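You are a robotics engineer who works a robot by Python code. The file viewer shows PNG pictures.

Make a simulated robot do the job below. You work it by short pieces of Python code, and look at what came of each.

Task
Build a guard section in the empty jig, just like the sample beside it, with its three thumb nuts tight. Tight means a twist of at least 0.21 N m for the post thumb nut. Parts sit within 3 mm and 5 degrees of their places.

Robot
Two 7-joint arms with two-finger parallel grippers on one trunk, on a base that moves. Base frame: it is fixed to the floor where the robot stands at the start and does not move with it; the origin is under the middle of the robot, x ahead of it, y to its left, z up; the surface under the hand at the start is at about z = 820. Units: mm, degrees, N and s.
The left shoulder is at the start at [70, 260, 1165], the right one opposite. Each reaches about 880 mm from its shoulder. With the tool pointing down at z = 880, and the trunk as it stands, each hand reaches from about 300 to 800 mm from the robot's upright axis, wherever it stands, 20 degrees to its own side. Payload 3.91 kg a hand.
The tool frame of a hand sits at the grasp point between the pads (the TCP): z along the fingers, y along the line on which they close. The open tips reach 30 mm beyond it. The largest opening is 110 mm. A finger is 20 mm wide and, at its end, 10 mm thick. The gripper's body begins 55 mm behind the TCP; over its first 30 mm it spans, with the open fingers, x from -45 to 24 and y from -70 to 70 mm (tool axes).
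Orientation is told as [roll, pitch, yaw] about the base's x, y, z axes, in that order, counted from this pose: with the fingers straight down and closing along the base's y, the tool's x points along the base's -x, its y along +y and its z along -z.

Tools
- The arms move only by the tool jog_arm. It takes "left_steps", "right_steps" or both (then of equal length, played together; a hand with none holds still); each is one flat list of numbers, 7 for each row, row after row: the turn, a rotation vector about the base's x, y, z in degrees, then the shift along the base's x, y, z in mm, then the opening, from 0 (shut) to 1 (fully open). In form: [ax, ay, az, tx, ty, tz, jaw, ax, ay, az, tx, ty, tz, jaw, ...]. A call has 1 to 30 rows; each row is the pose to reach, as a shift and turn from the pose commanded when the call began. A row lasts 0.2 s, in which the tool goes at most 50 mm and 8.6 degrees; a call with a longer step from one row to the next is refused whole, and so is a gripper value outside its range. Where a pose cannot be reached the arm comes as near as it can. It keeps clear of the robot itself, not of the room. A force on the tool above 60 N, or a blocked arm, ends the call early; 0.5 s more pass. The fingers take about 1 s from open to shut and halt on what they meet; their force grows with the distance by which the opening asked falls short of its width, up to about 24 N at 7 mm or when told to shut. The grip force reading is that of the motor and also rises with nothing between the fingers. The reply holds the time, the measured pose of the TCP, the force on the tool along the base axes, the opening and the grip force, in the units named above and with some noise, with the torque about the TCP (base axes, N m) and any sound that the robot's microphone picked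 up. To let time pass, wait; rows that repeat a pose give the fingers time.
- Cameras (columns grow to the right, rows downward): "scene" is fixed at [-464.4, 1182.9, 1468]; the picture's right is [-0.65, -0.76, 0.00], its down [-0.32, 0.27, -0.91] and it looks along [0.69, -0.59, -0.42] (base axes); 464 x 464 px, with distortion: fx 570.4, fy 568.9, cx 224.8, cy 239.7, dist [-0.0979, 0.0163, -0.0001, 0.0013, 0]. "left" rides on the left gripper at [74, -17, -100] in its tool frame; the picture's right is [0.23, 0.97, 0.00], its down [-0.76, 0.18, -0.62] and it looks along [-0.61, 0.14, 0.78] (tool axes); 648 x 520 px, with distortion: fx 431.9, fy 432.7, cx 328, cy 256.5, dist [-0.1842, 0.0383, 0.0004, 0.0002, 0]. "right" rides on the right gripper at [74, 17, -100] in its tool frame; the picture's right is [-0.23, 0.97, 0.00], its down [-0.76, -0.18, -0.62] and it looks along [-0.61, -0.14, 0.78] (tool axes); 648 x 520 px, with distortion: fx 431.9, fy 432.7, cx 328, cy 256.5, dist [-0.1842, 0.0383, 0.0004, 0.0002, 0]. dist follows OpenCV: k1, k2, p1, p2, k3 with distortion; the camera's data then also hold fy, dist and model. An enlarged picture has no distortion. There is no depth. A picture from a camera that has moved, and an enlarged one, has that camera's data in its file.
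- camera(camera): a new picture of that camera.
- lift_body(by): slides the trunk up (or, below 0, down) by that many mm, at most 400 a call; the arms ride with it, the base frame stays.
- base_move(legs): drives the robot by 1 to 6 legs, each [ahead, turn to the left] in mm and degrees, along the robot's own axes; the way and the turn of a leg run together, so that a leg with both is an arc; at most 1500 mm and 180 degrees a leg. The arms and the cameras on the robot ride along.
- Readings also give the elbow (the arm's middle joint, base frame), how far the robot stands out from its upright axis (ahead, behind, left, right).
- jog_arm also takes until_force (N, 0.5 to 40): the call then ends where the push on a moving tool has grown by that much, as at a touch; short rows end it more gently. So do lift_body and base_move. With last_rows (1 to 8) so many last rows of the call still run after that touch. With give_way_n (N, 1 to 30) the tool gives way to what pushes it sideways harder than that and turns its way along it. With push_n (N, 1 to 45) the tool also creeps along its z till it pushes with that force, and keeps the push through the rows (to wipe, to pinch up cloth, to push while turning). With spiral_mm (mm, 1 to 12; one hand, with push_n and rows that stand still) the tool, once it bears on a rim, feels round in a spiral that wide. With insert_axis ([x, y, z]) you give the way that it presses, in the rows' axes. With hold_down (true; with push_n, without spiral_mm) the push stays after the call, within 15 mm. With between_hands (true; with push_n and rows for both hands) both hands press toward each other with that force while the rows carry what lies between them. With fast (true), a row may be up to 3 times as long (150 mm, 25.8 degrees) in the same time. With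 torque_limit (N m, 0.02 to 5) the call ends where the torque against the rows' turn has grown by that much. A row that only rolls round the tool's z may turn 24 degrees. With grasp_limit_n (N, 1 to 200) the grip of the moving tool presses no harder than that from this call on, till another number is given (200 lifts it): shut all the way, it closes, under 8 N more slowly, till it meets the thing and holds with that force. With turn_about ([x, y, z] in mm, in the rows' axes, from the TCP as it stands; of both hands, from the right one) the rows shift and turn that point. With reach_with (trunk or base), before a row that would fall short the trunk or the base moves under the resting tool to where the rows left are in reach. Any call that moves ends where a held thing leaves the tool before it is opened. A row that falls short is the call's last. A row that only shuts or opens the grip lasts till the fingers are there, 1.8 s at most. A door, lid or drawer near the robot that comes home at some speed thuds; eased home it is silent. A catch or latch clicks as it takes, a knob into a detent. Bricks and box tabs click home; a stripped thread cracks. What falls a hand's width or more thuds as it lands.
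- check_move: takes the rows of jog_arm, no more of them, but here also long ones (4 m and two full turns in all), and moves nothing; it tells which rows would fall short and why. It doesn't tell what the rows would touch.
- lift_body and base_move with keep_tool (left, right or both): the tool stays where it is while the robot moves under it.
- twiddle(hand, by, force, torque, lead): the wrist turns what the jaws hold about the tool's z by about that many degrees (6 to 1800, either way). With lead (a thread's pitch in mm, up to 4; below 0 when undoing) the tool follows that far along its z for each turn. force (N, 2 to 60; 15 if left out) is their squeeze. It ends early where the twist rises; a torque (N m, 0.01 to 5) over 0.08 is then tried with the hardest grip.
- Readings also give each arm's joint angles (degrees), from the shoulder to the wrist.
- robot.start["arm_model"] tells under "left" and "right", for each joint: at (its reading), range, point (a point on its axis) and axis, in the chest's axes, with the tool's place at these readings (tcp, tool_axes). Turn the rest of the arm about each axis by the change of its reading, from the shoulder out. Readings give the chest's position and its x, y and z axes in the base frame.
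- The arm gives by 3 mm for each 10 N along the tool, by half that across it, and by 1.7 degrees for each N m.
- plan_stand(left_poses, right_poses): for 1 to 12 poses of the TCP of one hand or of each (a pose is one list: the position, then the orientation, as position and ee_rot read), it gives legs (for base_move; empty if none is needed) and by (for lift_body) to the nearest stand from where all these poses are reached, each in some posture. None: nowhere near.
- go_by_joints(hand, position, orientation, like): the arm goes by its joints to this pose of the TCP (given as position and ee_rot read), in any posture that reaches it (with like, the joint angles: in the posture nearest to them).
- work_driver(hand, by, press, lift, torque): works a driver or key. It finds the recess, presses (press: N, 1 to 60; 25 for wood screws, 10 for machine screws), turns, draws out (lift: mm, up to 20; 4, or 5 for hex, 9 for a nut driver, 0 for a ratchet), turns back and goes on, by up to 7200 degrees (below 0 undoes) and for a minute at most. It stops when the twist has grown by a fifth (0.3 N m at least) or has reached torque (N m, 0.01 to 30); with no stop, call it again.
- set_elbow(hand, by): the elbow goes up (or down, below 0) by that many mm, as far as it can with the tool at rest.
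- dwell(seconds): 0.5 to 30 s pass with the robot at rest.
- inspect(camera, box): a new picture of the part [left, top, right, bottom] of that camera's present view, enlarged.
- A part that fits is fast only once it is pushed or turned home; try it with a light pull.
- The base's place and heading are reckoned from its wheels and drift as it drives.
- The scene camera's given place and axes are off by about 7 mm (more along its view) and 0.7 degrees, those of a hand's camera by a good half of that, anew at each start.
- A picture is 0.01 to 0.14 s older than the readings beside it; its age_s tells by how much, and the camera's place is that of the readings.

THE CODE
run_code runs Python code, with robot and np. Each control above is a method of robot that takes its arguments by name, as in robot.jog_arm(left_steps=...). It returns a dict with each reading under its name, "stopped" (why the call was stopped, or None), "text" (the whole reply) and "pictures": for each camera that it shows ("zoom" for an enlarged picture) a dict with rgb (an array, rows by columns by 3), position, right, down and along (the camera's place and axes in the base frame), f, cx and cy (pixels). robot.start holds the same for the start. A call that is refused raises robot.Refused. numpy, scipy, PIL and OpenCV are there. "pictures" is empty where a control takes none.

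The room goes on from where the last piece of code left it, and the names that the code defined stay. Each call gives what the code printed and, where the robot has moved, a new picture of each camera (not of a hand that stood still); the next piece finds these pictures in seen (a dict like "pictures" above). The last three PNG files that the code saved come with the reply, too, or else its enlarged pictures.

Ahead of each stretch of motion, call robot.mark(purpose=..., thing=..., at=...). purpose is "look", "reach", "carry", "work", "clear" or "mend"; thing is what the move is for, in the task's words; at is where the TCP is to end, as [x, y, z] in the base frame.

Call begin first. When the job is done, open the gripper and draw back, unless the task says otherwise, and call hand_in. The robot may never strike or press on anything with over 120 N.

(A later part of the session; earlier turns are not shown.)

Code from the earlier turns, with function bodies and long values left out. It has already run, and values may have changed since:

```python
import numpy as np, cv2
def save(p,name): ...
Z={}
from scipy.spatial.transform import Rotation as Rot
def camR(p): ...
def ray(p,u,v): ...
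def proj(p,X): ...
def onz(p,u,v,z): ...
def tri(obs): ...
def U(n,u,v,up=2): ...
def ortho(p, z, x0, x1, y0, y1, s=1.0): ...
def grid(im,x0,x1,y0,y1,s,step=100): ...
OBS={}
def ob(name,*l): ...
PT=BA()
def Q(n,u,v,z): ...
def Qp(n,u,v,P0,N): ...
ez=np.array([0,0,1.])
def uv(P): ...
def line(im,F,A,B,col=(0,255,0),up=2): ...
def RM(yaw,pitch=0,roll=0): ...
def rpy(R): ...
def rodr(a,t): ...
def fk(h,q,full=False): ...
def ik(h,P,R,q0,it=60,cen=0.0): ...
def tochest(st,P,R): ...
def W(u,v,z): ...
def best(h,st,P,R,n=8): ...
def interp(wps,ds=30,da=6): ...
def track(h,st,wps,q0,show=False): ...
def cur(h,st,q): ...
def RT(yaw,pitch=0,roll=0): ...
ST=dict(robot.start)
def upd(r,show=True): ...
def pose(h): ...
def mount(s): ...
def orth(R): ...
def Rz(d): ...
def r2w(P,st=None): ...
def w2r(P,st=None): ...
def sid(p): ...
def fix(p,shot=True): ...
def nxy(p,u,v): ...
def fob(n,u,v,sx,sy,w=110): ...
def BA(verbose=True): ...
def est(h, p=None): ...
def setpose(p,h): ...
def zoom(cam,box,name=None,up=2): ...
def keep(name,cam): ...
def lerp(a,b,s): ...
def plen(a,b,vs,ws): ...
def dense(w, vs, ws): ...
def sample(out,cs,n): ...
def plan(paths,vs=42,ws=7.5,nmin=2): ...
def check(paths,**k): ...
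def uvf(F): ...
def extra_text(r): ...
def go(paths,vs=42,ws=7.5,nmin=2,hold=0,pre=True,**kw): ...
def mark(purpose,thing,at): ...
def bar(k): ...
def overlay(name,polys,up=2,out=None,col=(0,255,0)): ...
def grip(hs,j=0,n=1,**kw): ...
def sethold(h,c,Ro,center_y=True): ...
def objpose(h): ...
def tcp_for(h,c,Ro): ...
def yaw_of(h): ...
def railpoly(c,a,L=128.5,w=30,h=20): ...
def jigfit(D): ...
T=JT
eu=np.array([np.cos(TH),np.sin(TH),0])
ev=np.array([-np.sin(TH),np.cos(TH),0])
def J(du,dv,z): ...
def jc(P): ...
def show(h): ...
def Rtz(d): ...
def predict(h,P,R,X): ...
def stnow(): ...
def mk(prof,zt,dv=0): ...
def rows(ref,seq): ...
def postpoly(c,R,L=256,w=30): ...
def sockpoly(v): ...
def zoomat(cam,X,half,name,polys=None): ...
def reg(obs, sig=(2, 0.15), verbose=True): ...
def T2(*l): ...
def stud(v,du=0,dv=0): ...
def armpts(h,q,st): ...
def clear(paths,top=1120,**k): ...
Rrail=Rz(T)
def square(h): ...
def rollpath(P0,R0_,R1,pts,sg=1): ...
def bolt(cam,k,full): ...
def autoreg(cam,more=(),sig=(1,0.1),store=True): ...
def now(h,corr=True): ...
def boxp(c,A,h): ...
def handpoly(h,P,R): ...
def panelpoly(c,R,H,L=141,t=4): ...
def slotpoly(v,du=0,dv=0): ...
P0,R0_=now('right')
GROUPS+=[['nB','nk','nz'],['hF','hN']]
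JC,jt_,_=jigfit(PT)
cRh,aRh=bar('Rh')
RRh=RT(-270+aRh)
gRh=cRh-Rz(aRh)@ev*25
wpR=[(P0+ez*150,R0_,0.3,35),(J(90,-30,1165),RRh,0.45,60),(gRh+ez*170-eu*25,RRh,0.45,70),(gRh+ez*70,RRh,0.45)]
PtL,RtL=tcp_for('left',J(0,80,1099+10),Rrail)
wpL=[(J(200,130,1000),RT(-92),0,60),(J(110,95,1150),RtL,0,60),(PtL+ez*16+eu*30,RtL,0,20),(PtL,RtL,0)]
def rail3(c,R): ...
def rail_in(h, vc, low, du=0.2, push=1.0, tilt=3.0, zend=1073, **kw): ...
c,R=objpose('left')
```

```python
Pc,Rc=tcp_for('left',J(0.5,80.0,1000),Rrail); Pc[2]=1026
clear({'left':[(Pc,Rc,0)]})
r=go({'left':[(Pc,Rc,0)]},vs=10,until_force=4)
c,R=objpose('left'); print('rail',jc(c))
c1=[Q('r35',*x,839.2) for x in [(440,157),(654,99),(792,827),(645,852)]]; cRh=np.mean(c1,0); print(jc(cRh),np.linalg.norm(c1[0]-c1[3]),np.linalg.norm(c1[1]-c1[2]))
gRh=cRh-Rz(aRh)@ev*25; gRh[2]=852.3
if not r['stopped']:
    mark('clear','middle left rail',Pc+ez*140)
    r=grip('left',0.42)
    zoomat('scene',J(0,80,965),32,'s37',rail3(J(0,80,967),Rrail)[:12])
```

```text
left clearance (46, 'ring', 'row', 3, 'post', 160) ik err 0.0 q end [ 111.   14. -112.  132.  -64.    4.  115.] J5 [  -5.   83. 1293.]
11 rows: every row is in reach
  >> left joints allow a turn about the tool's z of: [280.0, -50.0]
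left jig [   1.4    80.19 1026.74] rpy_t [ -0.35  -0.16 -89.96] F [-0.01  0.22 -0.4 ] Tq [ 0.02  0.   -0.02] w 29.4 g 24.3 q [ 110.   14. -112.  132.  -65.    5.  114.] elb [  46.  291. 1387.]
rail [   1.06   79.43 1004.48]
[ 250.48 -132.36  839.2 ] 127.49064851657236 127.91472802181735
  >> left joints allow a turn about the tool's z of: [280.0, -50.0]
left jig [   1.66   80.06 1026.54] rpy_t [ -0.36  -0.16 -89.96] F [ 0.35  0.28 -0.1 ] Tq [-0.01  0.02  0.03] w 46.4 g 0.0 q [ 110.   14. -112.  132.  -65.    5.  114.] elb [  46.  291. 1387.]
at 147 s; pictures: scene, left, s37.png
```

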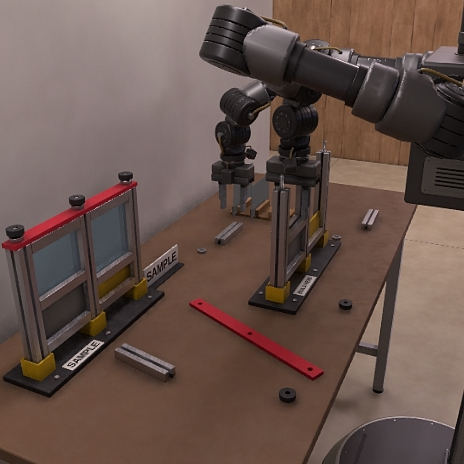

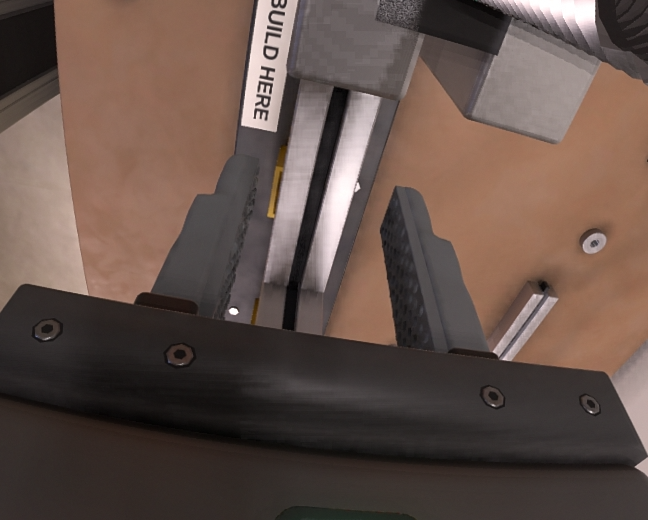

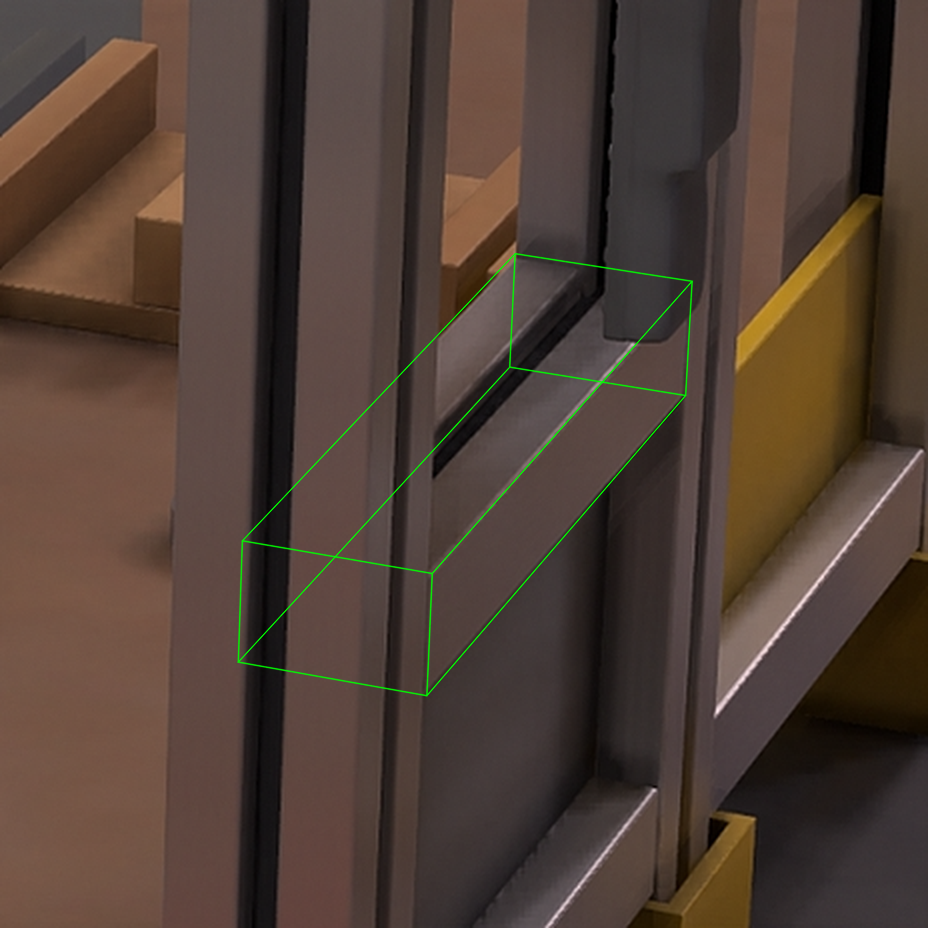

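```python
Pl,Rl_=now('left')
cs=[Q('l',*c,839.3) for c in [(106,325),(222,248),(766,501),(650,588)]]; cRl=np.mean(cs,0); d=uv((cs[0]+cs[1]-cs[2]-cs[3])/2); aRl=np.degrees(np.arctan2(d[1],d[0])); print(jc(cRl),aRl,np.linalg.norm(d))
wpL=[(Pl+ez*135,Rl_,0.45,30),(J(100,300,1160),RT(-65),0.45)]
mark('reach','middle right rail',gRh)
r=go({'left':wpL,'right':[(gRh,RRh,0.42)]},vs=38)
r=grip('right')
sethold('right',cRh-[0,0,9.8],Rz(T+yaw_of('right'))); square('right')
P0,R0_=now('right'); Pt,Rt=tcp_for('right',J(0,-80,1099+10),Rrail)
mark('carry','middle right rail',Pt)
r=go({'right':[(P0+ez*30,None)]},vs=9)
assert ST['right_width']>25 and ST['right_grip_force']>20
wp=[(J(220,-150,1000),Rt,0,60),(J(110,-115,1150),Rt,0,60),(Pt+ez*16+eu*30,Rt,0,20),(Pt,Rt,0)]
clear({'right':wp}); r=go({'right':wp})
autoreg('right')
c,R=objpose('right'); print('rail',jc(c),np.degrees(Rot.from_matrix(Rz(-T)@R).as_rotvec()))
zoom('right',[190,0,410,176],'r38'); overlay('r38',rail3(c,R)+slotpoly(-160))
zoomat('scene',J(0,-80,1100),33,'s38',rail3(c,R)[:12]+slotpoly(0)+slotpoly(-160))
```

```text
[144.24 489.75 839.3 ] -11.178192601839587 127.99842824514107
12 rows: every row is in reach
  >> left joints allow a turn about the tool's z of: [260.0, -80.0]
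  >> right joints allow a turn about the tool's z of: [140.0, -240.0]
left jig [  97.65  300.57 1158.6 ] rpy_t [  0.18   0.02 -64.86] F [-0.35 -0.28 -0.3 ] Tq [-0.01 -0.03  0.  ] w 49.5 g 0.0 q [ 134.   43. -126.  114.  -74.   27.   90.] elb [ -80.  463. 1459.]
right jig [ 250.53 -157.86  852.13] rpy_t [ 0.   -0.34 89.43] F [-0.24 -0.77 -0.5 ] Tq [ 0.03  0.02 -0.01] w 47.2 g 0.0 q [  86.    2. -126.   55.  -57.   17.   60.] elb [  74. -281. 1228.]
  >> right joints allow a turn about the tool's z of: [140.0, -240.0]
right jig [ 250.44 -156.61  853.45] rpy_t [-0.01 -0.35 89.37] F [ 0.33 -0.48  0.8 ] Tq [ 0.04  0.01 -0.01] w 29.4 g 24.1 q [  86.    2. -126.   54.  -57.   17.   60.] elb [  74. -279. 1226.]
right object in tool [-24.1   0.   24.2]
6 rows: every row is in reach
  >> right joints allow a turn about the tool's z of: [130.0, -250.0]
right jig [ 251.   -156.88  882.04] rpy_t [ 0.06 -0.23 89.39] F [-0.08 -0.41 -1.4 ] Tq [-0.04 -0.    0.  ] w 29.4 g 24.0 q [  90.    3. -124.   58.  -60.   17.   61.] elb [  77. -290. 1248.]
  right clearance (117, 'ring', 'row', 12, 'post', -160) ik err 0.0 q end [ 123.   11. -102.  128.  -65.   23.  118.] J5 [ -26. -120. 1395.]
13 rows: every row is in reach
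  >> right joints allow a turn about the tool's z of: [50.0, -290.0]
right jig [  -0.9  -105.31 1132.7 ] rpy_t [-0.25 -0.24 89.81] F [ 0.29  0.64 -0.8 ] Tq [-0.03  0.01 -0.02] w 29.4 g 23.5 q [ 123.   11. -100.  128.  -67.   22.  119.] elb [  16. -337. 1465.]
  bolt bMn 62 [-0.33  0.61]
reg right shift uvz [ 0.19 -0.31 -0.15] rot [ 0.02 -0.02 -0.01] rms 0.0
rail [  -0.48  -81.47 1108.41] [-0.14 -0.26 -0.2 ]
at 155 s; pictures: scene, right, left, r38.png, s38.png
```

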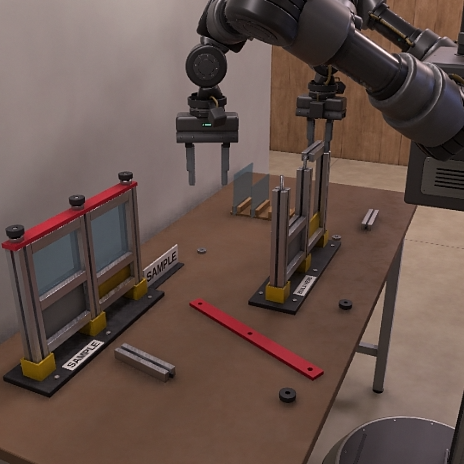

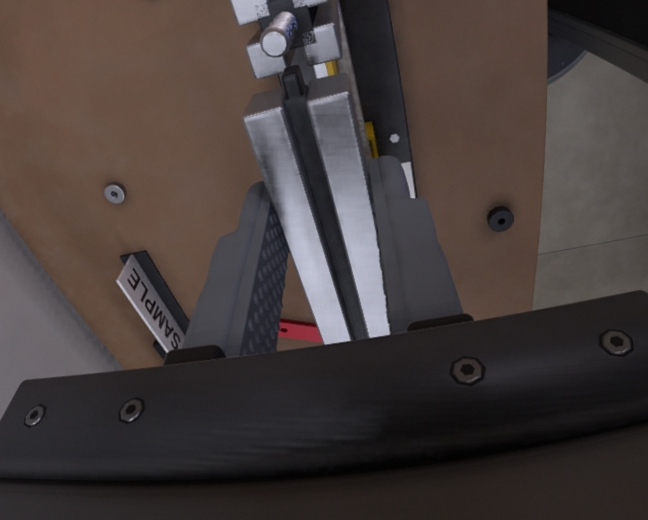

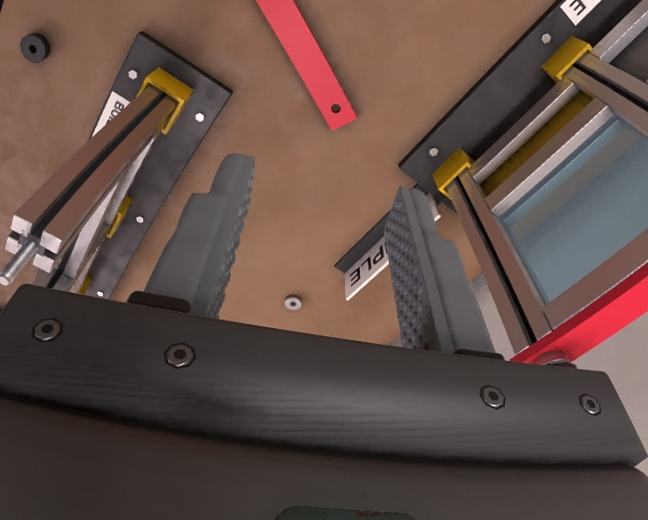

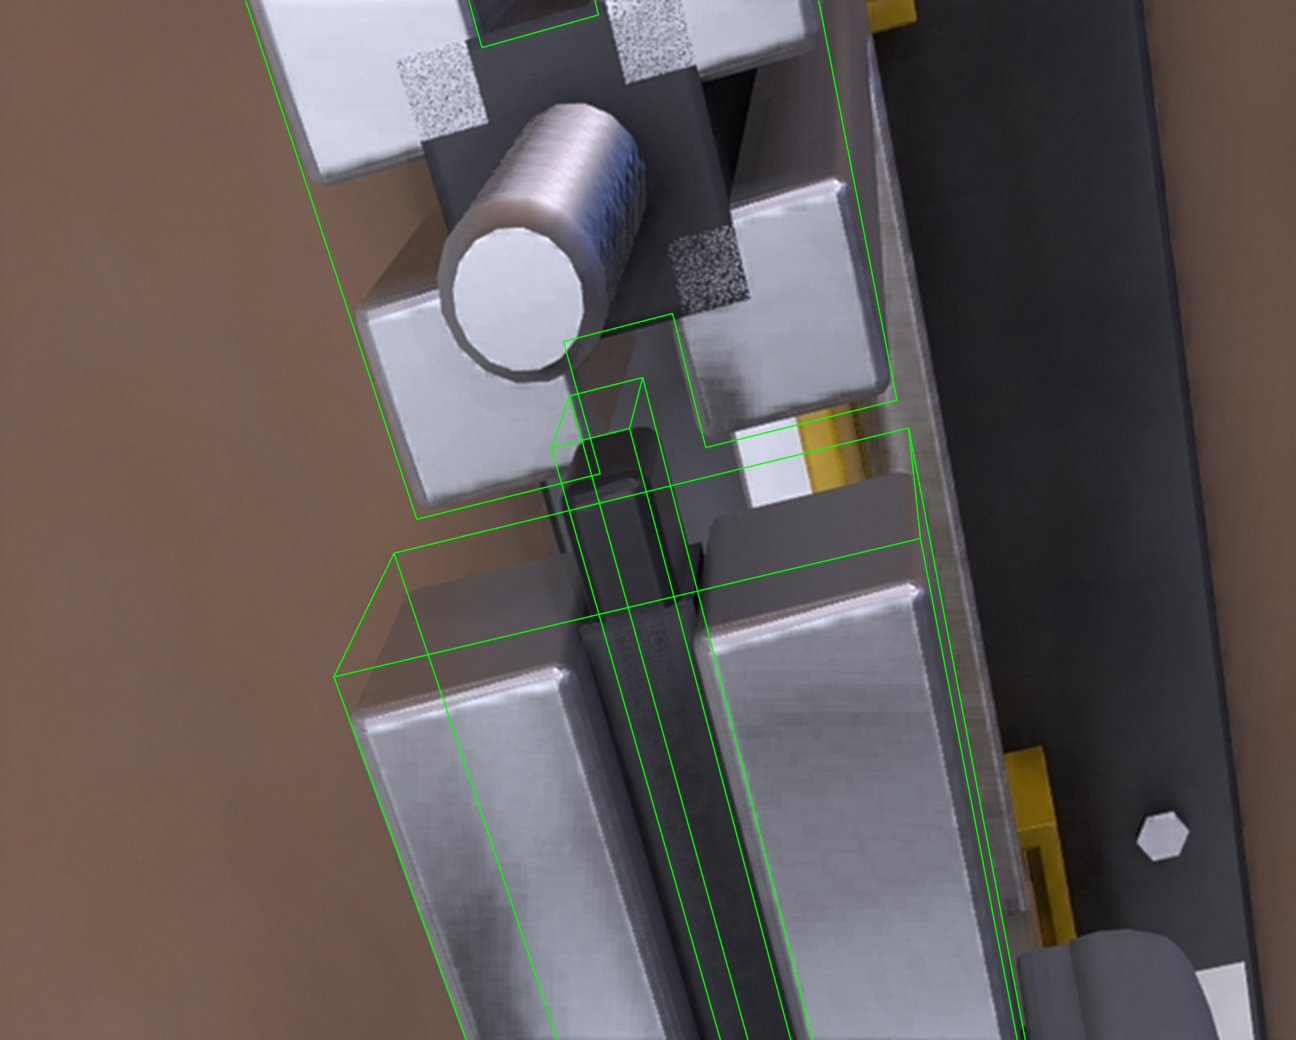

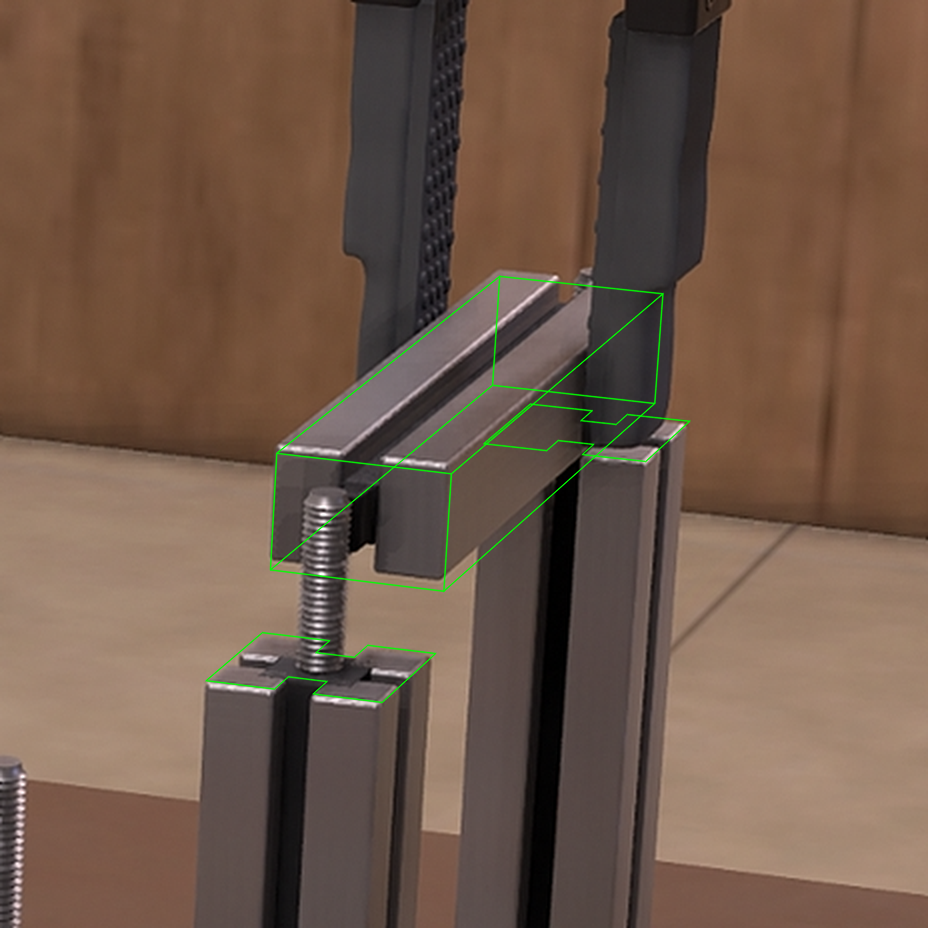

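```python
show('right'); show('left')
c,R=objpose('right'); print(jc(c), np.degrees(Rot.from_matrix(Rz(-T)@R).as_rotvec()))
cc=J(-0.7,-78.9,1110)
polys=rail3(cc,R)+slotpoly(-160)+slotpoly(0)+postpoly(-160)+postpoly(0)
try:
    zoomat('right',J(0,-140,1100),90,'r39',polys)
    zoomat('scene',J(0,-80,1100),45,'s39',polys)
    keep('rf39','right'); overlay('rf39',polys)
except Exception as e:
    import traceback; traceback.print_exc()
```

```text
right jig [  -0.67 -105.66 1132.52] rpy_t [-0.27 -0.21 89.8 ] F [ 0.29  0.64 -0.8 ] Tq [-0.03  0.01 -0.02] w 29.4 g 23.5 q [ 123.   11. -100.  128.  -67.   22.  119.] elb [  16. -337. 1465.]
left jig [  97.53  300.77 1158.49] rpy_t [  0.19   0.03 -64.85] F [ 0.21  0.45 -0.1 ] Tq [ 0.03 -0.01  0.  ] w 49.5 g 0.1 q [ 134.   43. -126.  114.  -74.   27.   90.] elb [ -80.  463. 1459.]
[  -0.48  -81.47 1108.41] [-0.14 -0.26 -0.2 ]
Traceback (most recent call last):
  File "code85", line 4, in <module>
    polys=rail3(cc,R)+slotpoly(-160)+slotpoly(0)+postpoly(-160)+postpoly(0)
                                                 ~~~~~~~~^^^^^^
TypeError: postpoly() missing 1 required positional argument: 'R'
at 155 s; pictures: none, as the robot has not moved
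```

```python
polys=rail3(cc,R)+slotpoly(-160)+slotpoly(0)
zoomat('right',J(0,-140,1100),90,'r39',polys)
zoomat('scene',J(0,-80,1100),45,'s39',polys)
keep('rf39','right'); overlay('rf39',polys)
```

```text
at 155 s; pictures: r39.png, s39.png, rf39.png
```

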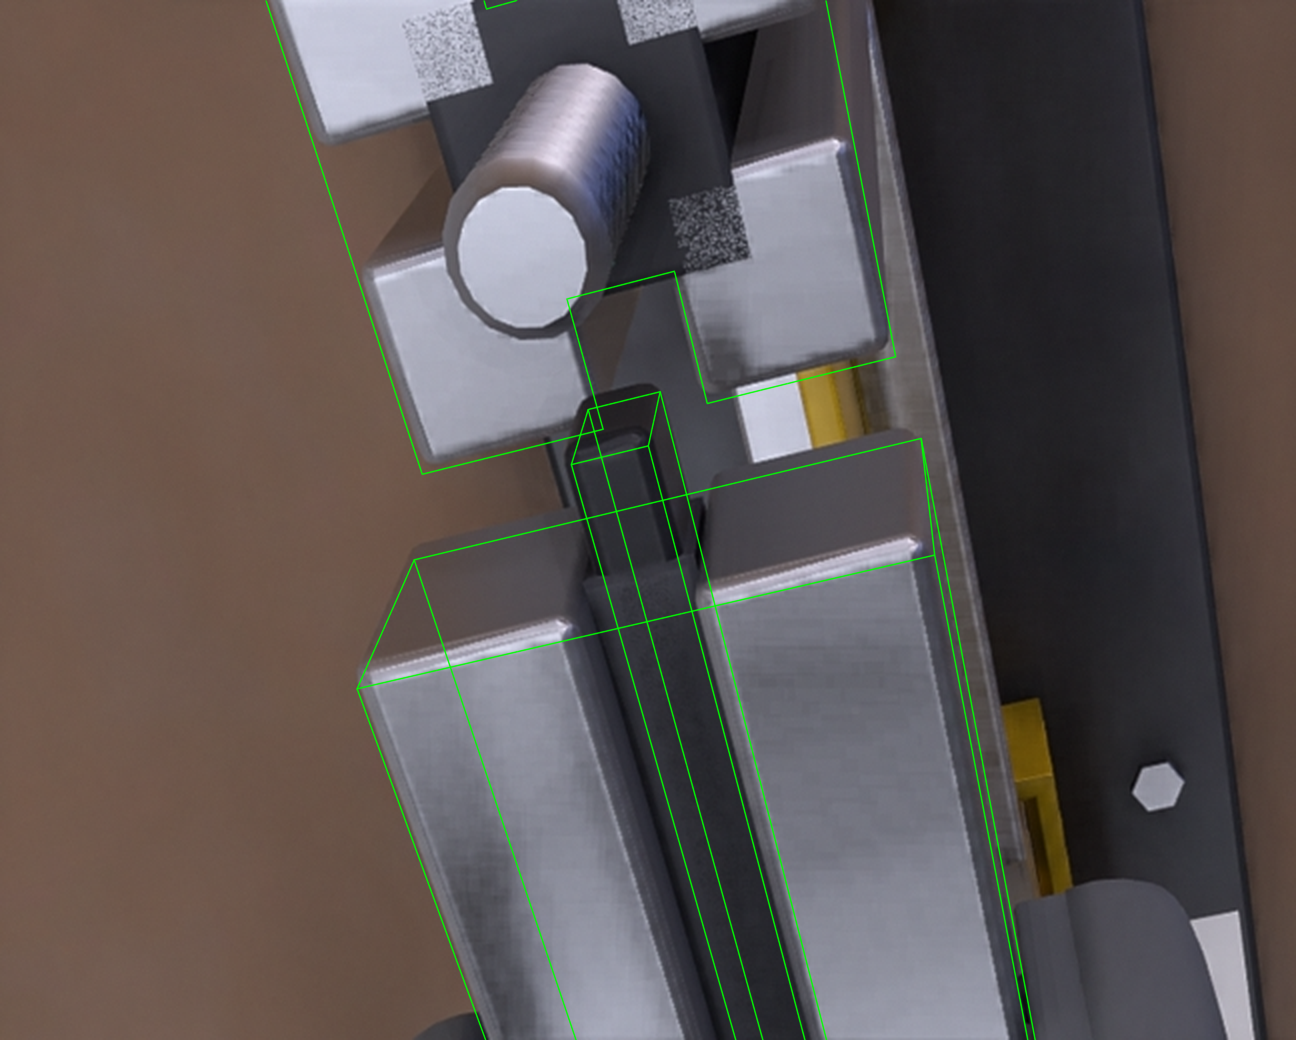

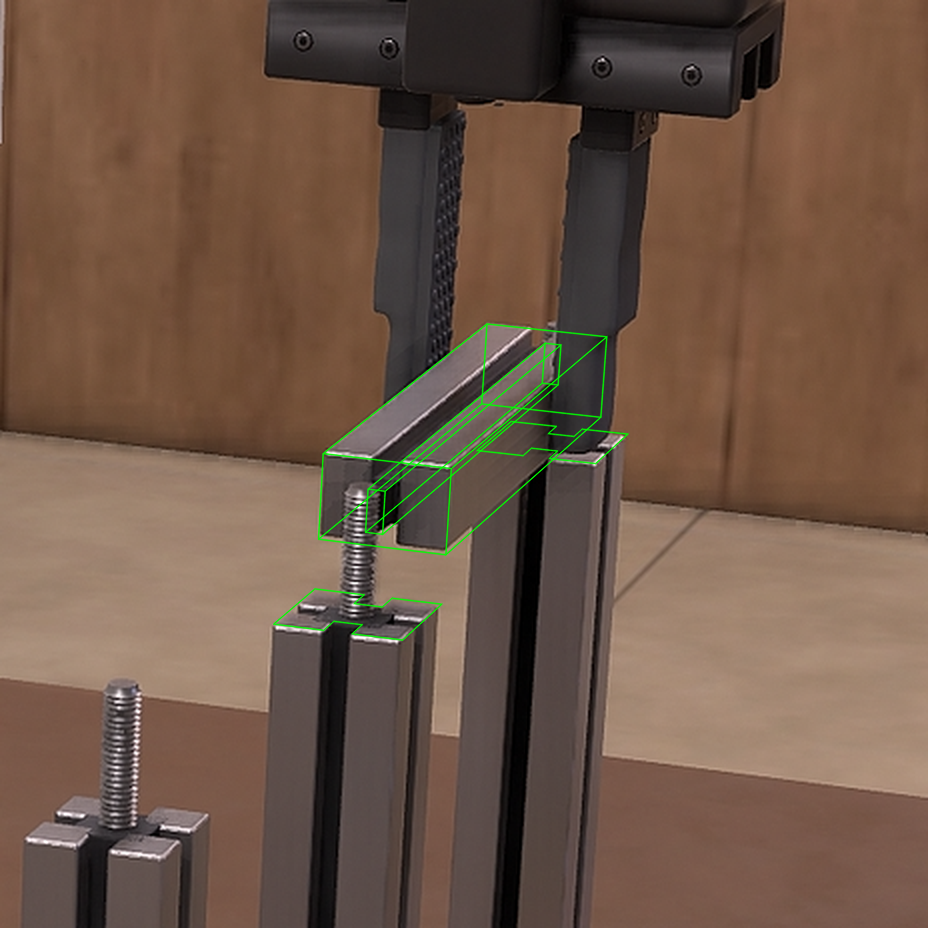

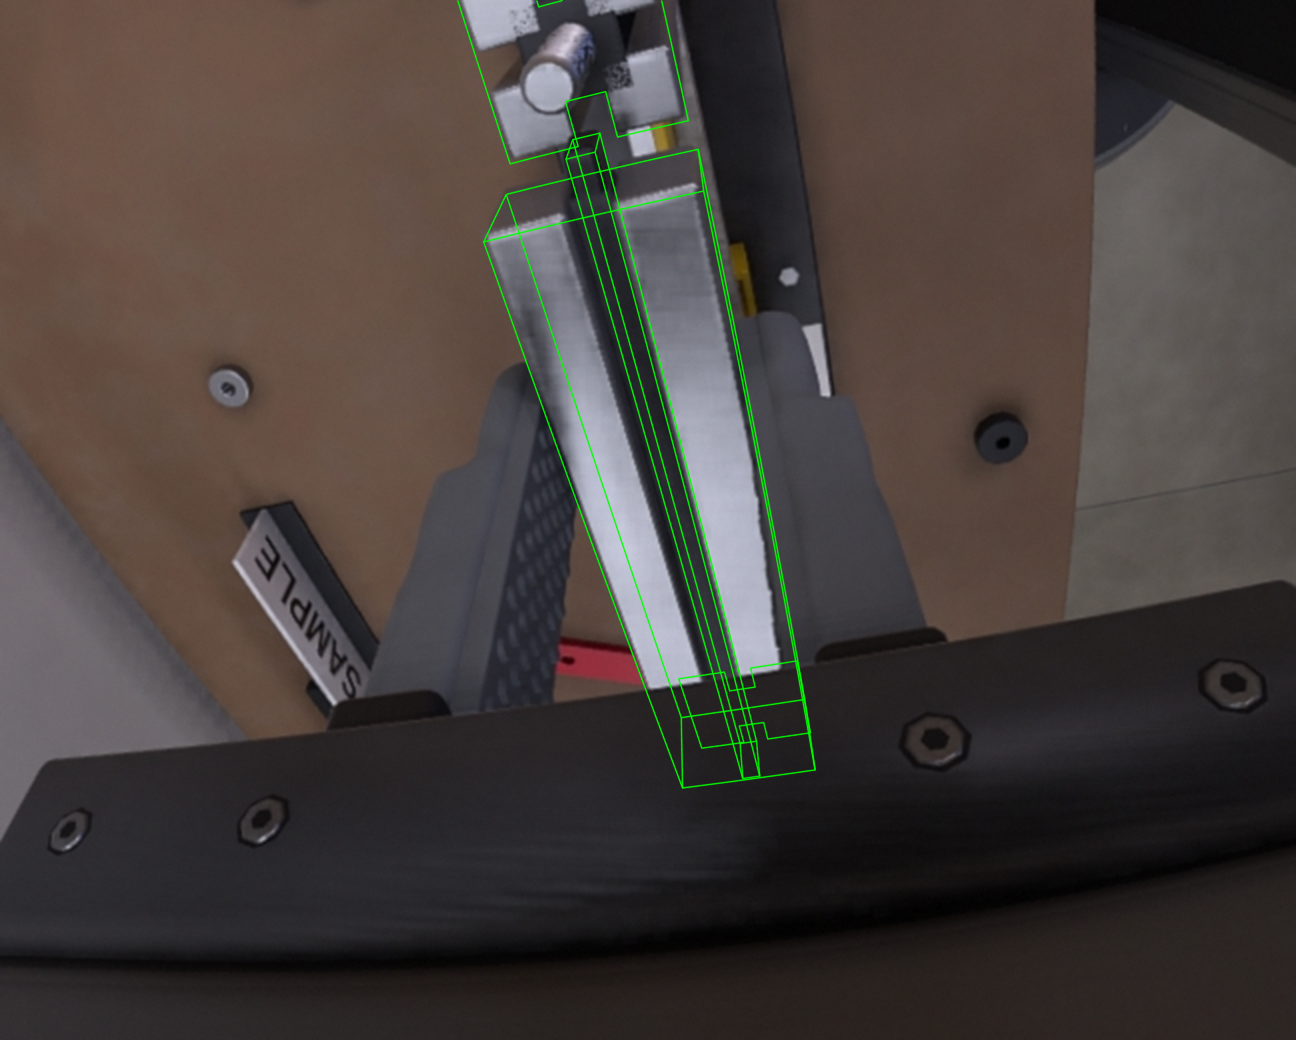

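```python
c,R=objpose('right'); sethold('right',J(-0.7,-78.9,1110),R,False)
mark('work','middle right rail',J(0,-106,1106))
r=rail_in('right',-80.2,-1)
print(r['stopped'])
c,R=objpose('right')
polys=rail3(c,R)+slotpoly(-160)+slotpoly(0)
zoomat('scene',J(0,-80,1090),45,'s40',polys)
zoomat('right',J(0,-140,1088),110,'r40',polys)
```

```text
right object in tool [-26.68   0.22  22.62]
16 rows: every row is in reach
  >> right joints allow a turn about the tool's z of: [50.0, -290.0]
right jig [   0.98 -107.73 1107.64] rpy_t [ 0.01 -0.38 90.23] F [-0.23  0.22 -0.3 ] Tq [-0.03  0.03  0.02] w 29.4 g 24.0 q [ 119.   11. -102.  128.  -67.   18.  118.] elb [  30. -337. 1447.]
rail [   0.64  -80.9  1085.2 ] [0.03 0.01 0.23]
None
at 158 s; pictures: scene, right, s40.png, r40.png
```

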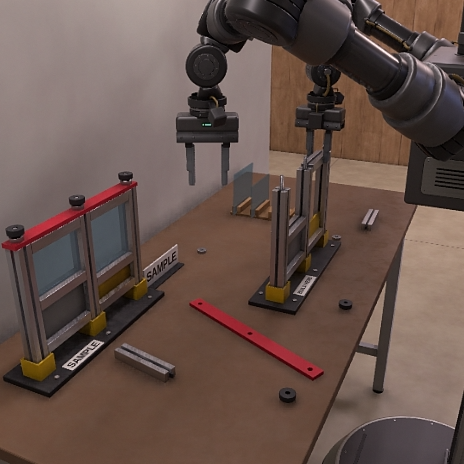

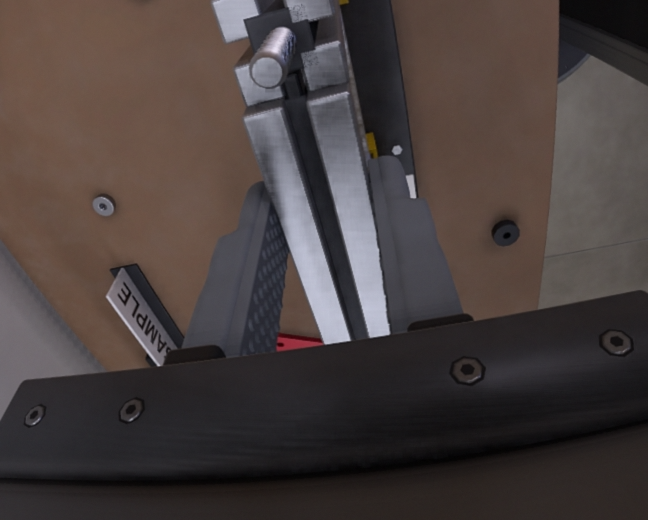

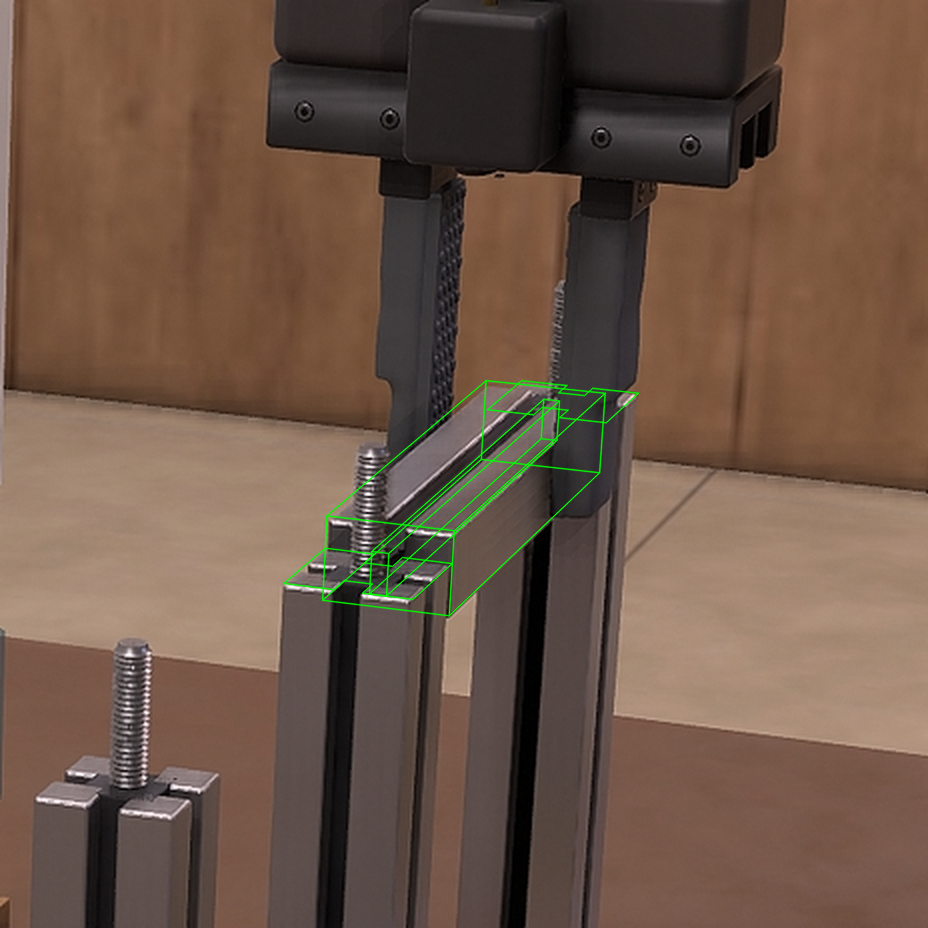

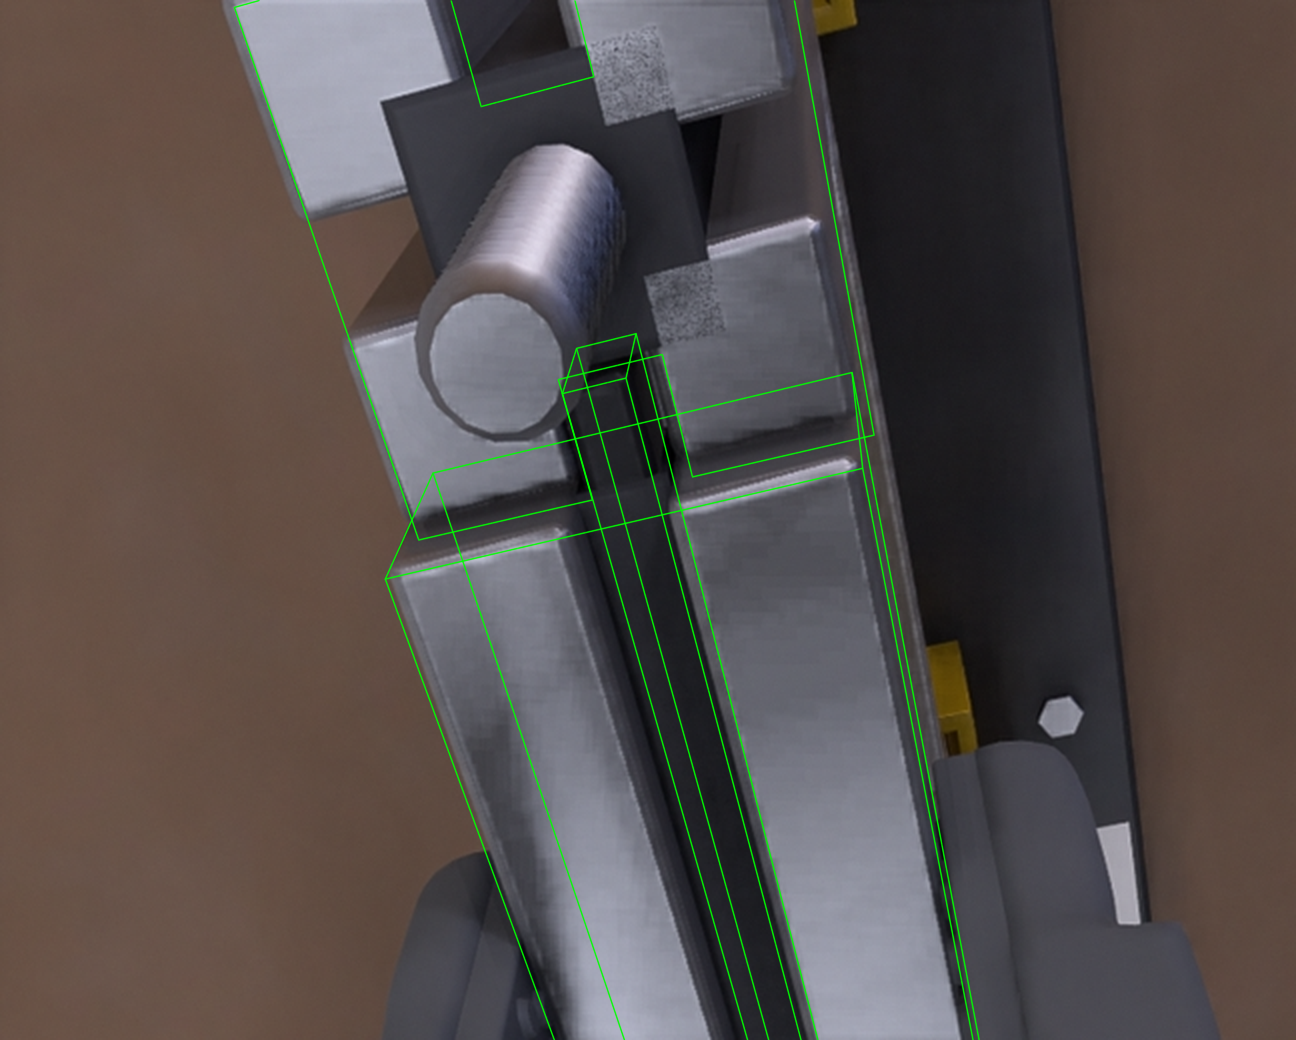

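```python
P,R=now('right'); c,Ro=objpose('right')
Pt,Rt=tcp_for('right',J(0.6,-80.6,1009-22.5),Rrail); print(jc(Pt))
mark('work','middle right rail',Pt)
r=go({'right':[(Pt,Rt,0,0)]},vs=10,until_force=4); print(r['stopped'])
c,R=objpose('right'); print(jc(c))
polys=rail3(c,R)+panelpoly(J(0.5,-80,907),Rrail,50)
zoomat('scene',J(0,-80,970),45,'s41',polys)
keep('r41','right'); overlay('r41',polys)
```

```text
[   0.82 -107.42 1008.95]
13 rows: every row is in reach
  >> right joints allow a turn about the tool's z of: [50.0, -290.0]
right jig [   1.14 -106.53 1006.66] rpy_t [-0.02 -0.39 90.19] F [-0.58 -0.06 -1.2 ] Tq [-0.04 -0.01 -0.04] w 29.4 g 24.5 q [ 107.    7. -110.  127.  -66.    3.  117.] elb [  60. -315. 1370.]
None
[  0.83 -79.69 984.23]
at 163 s; pictures: scene, right, s41.png, r41.png
```

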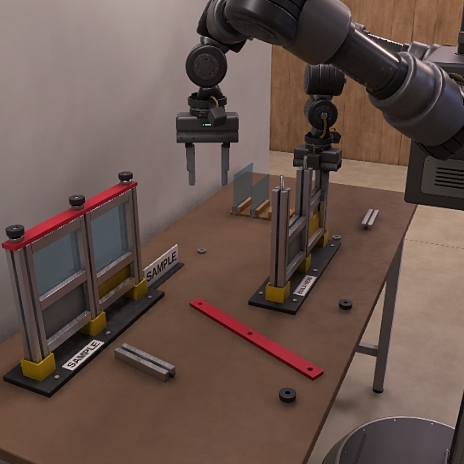

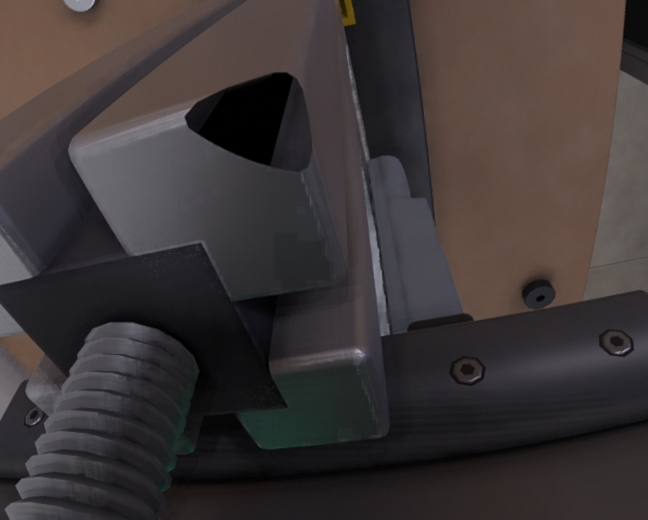

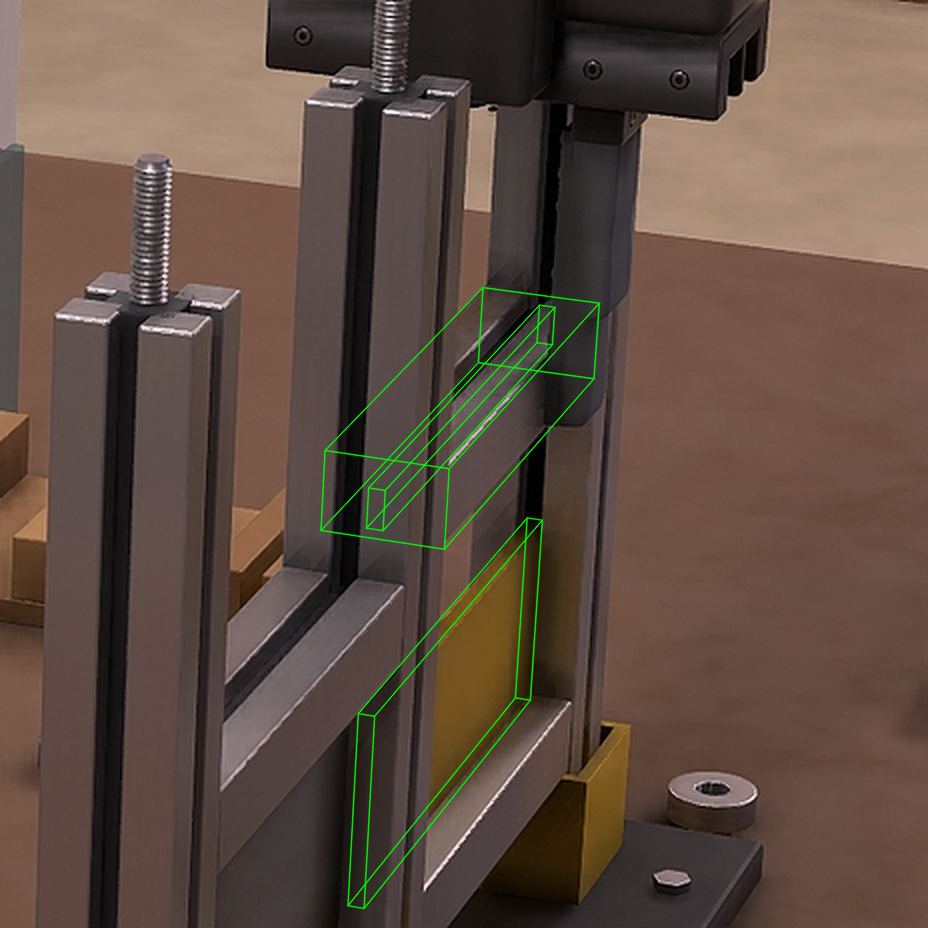

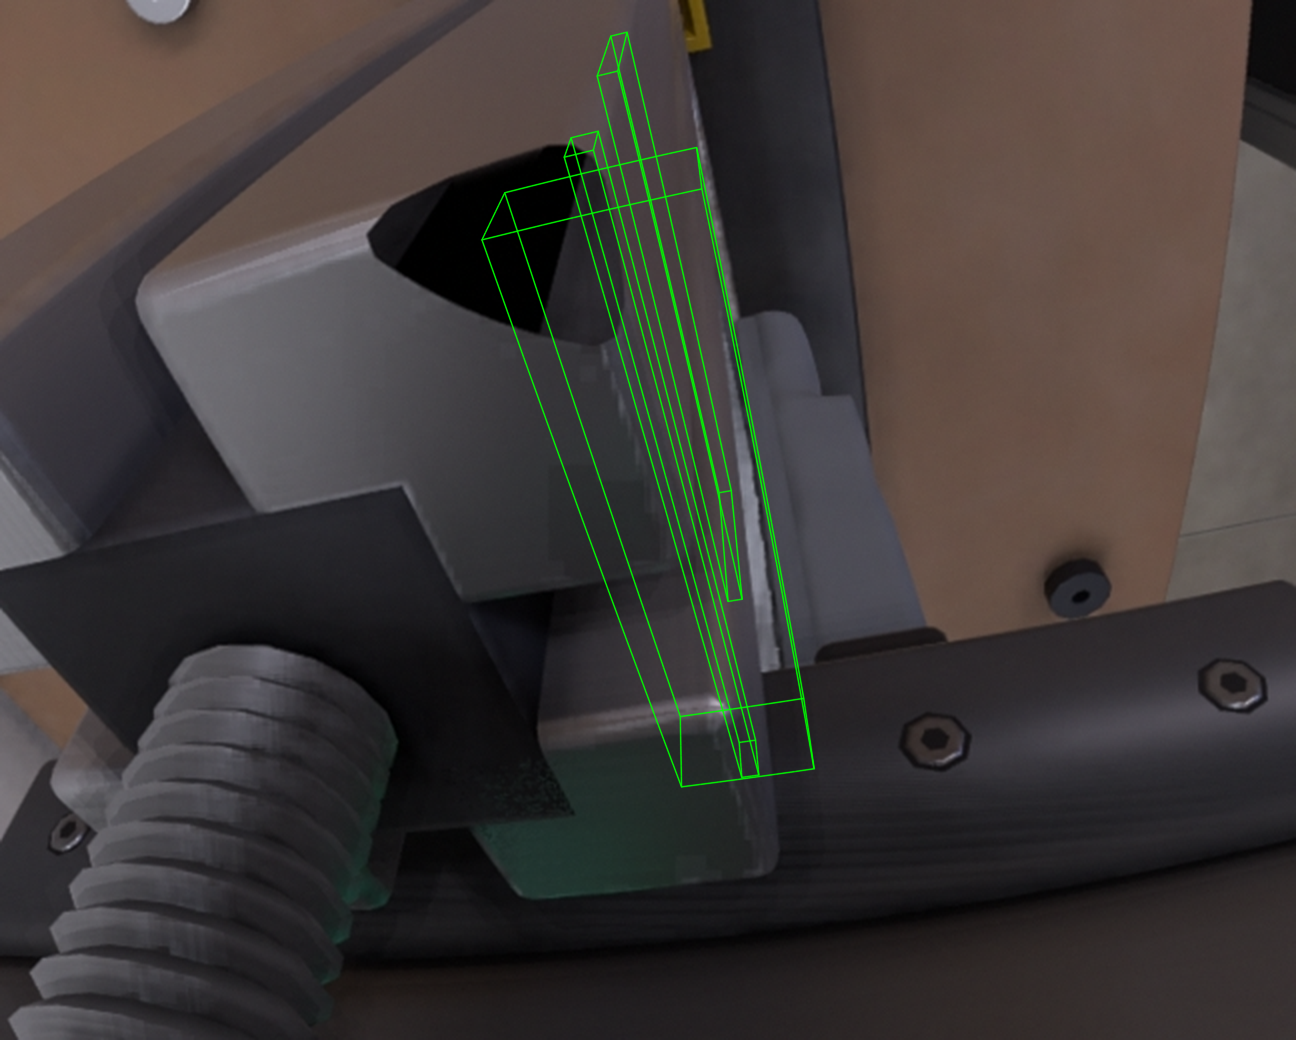

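```python
P,R=now('right'); mark('clear','middle right rail',P)
r=grip('right',0.42)
polys=rail3(J(0,-80,937),Rrail)
zoomat('scene',J(0,-80,940),35,'s42',polys)
```

```text
>> right joints allow a turn about the tool's z of: [50.0, -290.0]
right jig [   1.1  -106.25 1006.69] rpy_t [-0.02 -0.28 90.2 ] F [ 0.4   0.15 -0.9 ] Tq [ 0.03 -0.    0.  ] w 46.4 g 0.0 q [ 107.    7. -110.  127.  -66.    3.  117.] elb [  60. -315. 1370.]
at 164 s; pictures: scene, right, s42.png
```

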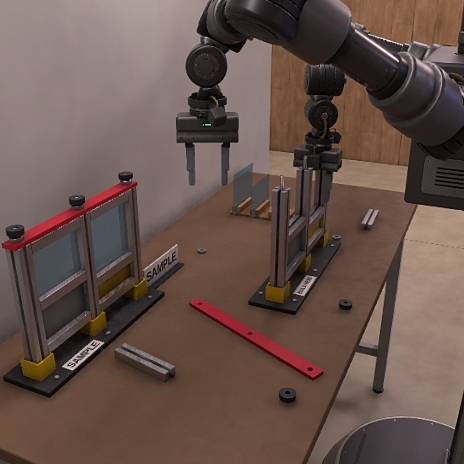

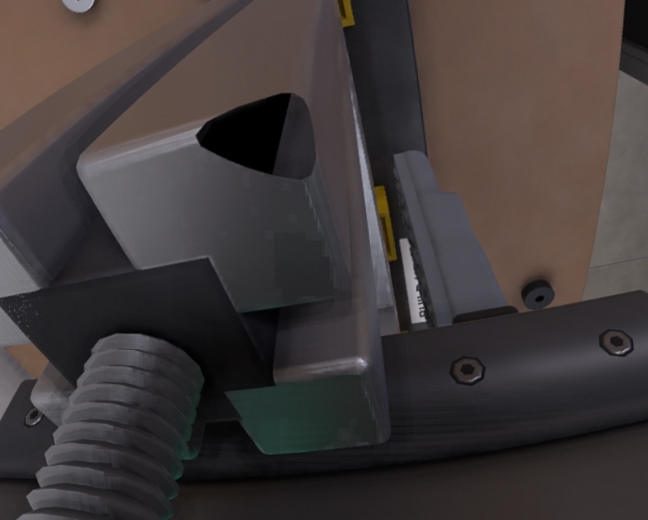

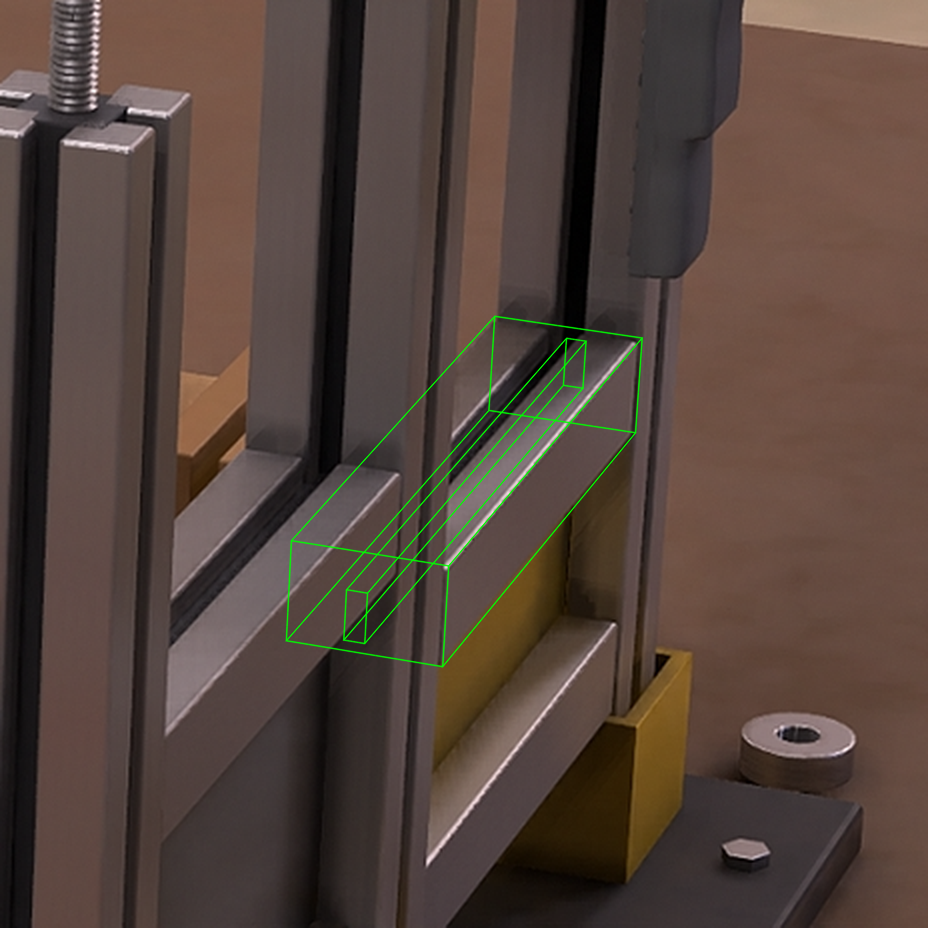

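```python
P,R=now('right'); a=jc(P)
Pg=J(240.5,-365.5,926.7+16)
path={'right':[(J(a[0],a[1],1070),RT(-270),0.42,30),(J(100,-112,1095),RT(-270),0.36,50),(Pg+55*ez,RT(-270),0.27,0)]}
clear(path,vs=36)
mark('reach','short glass panel',Pg)
r=go(path,vs=36)
polys=panelpoly(J(240.5,-340.5,877),Rrail,100)
keep('r43','right'); overlay('r43',polys)
zoomat('scene',J(240.5,-340.5,920),45,'s43',polys)
```

```text
right clearance (20, 'ring', 'row', 0, 'post', -160) ik err 0.0 q end [ 105.   30. -124.   75.  -67.   19.   46.] J5 [ 223. -348. 1261.]
15 rows: every row is in reach
  >> right joints allow a turn about the tool's z of: [130.0, -230.0]
right jig [ 239.91 -365.34  999.25] rpy_t [-0.04 -0.06 89.84] F [0.17 0.14 0.2 ] Tq [-0.    0.01  0.01] w 30.3 g 0.1 q [ 106.   29. -128.   76.  -64.   21.   48.] elb [  27. -457. 1344.]
at 167 s; pictures: scene, right, r43.png, s43.png
```

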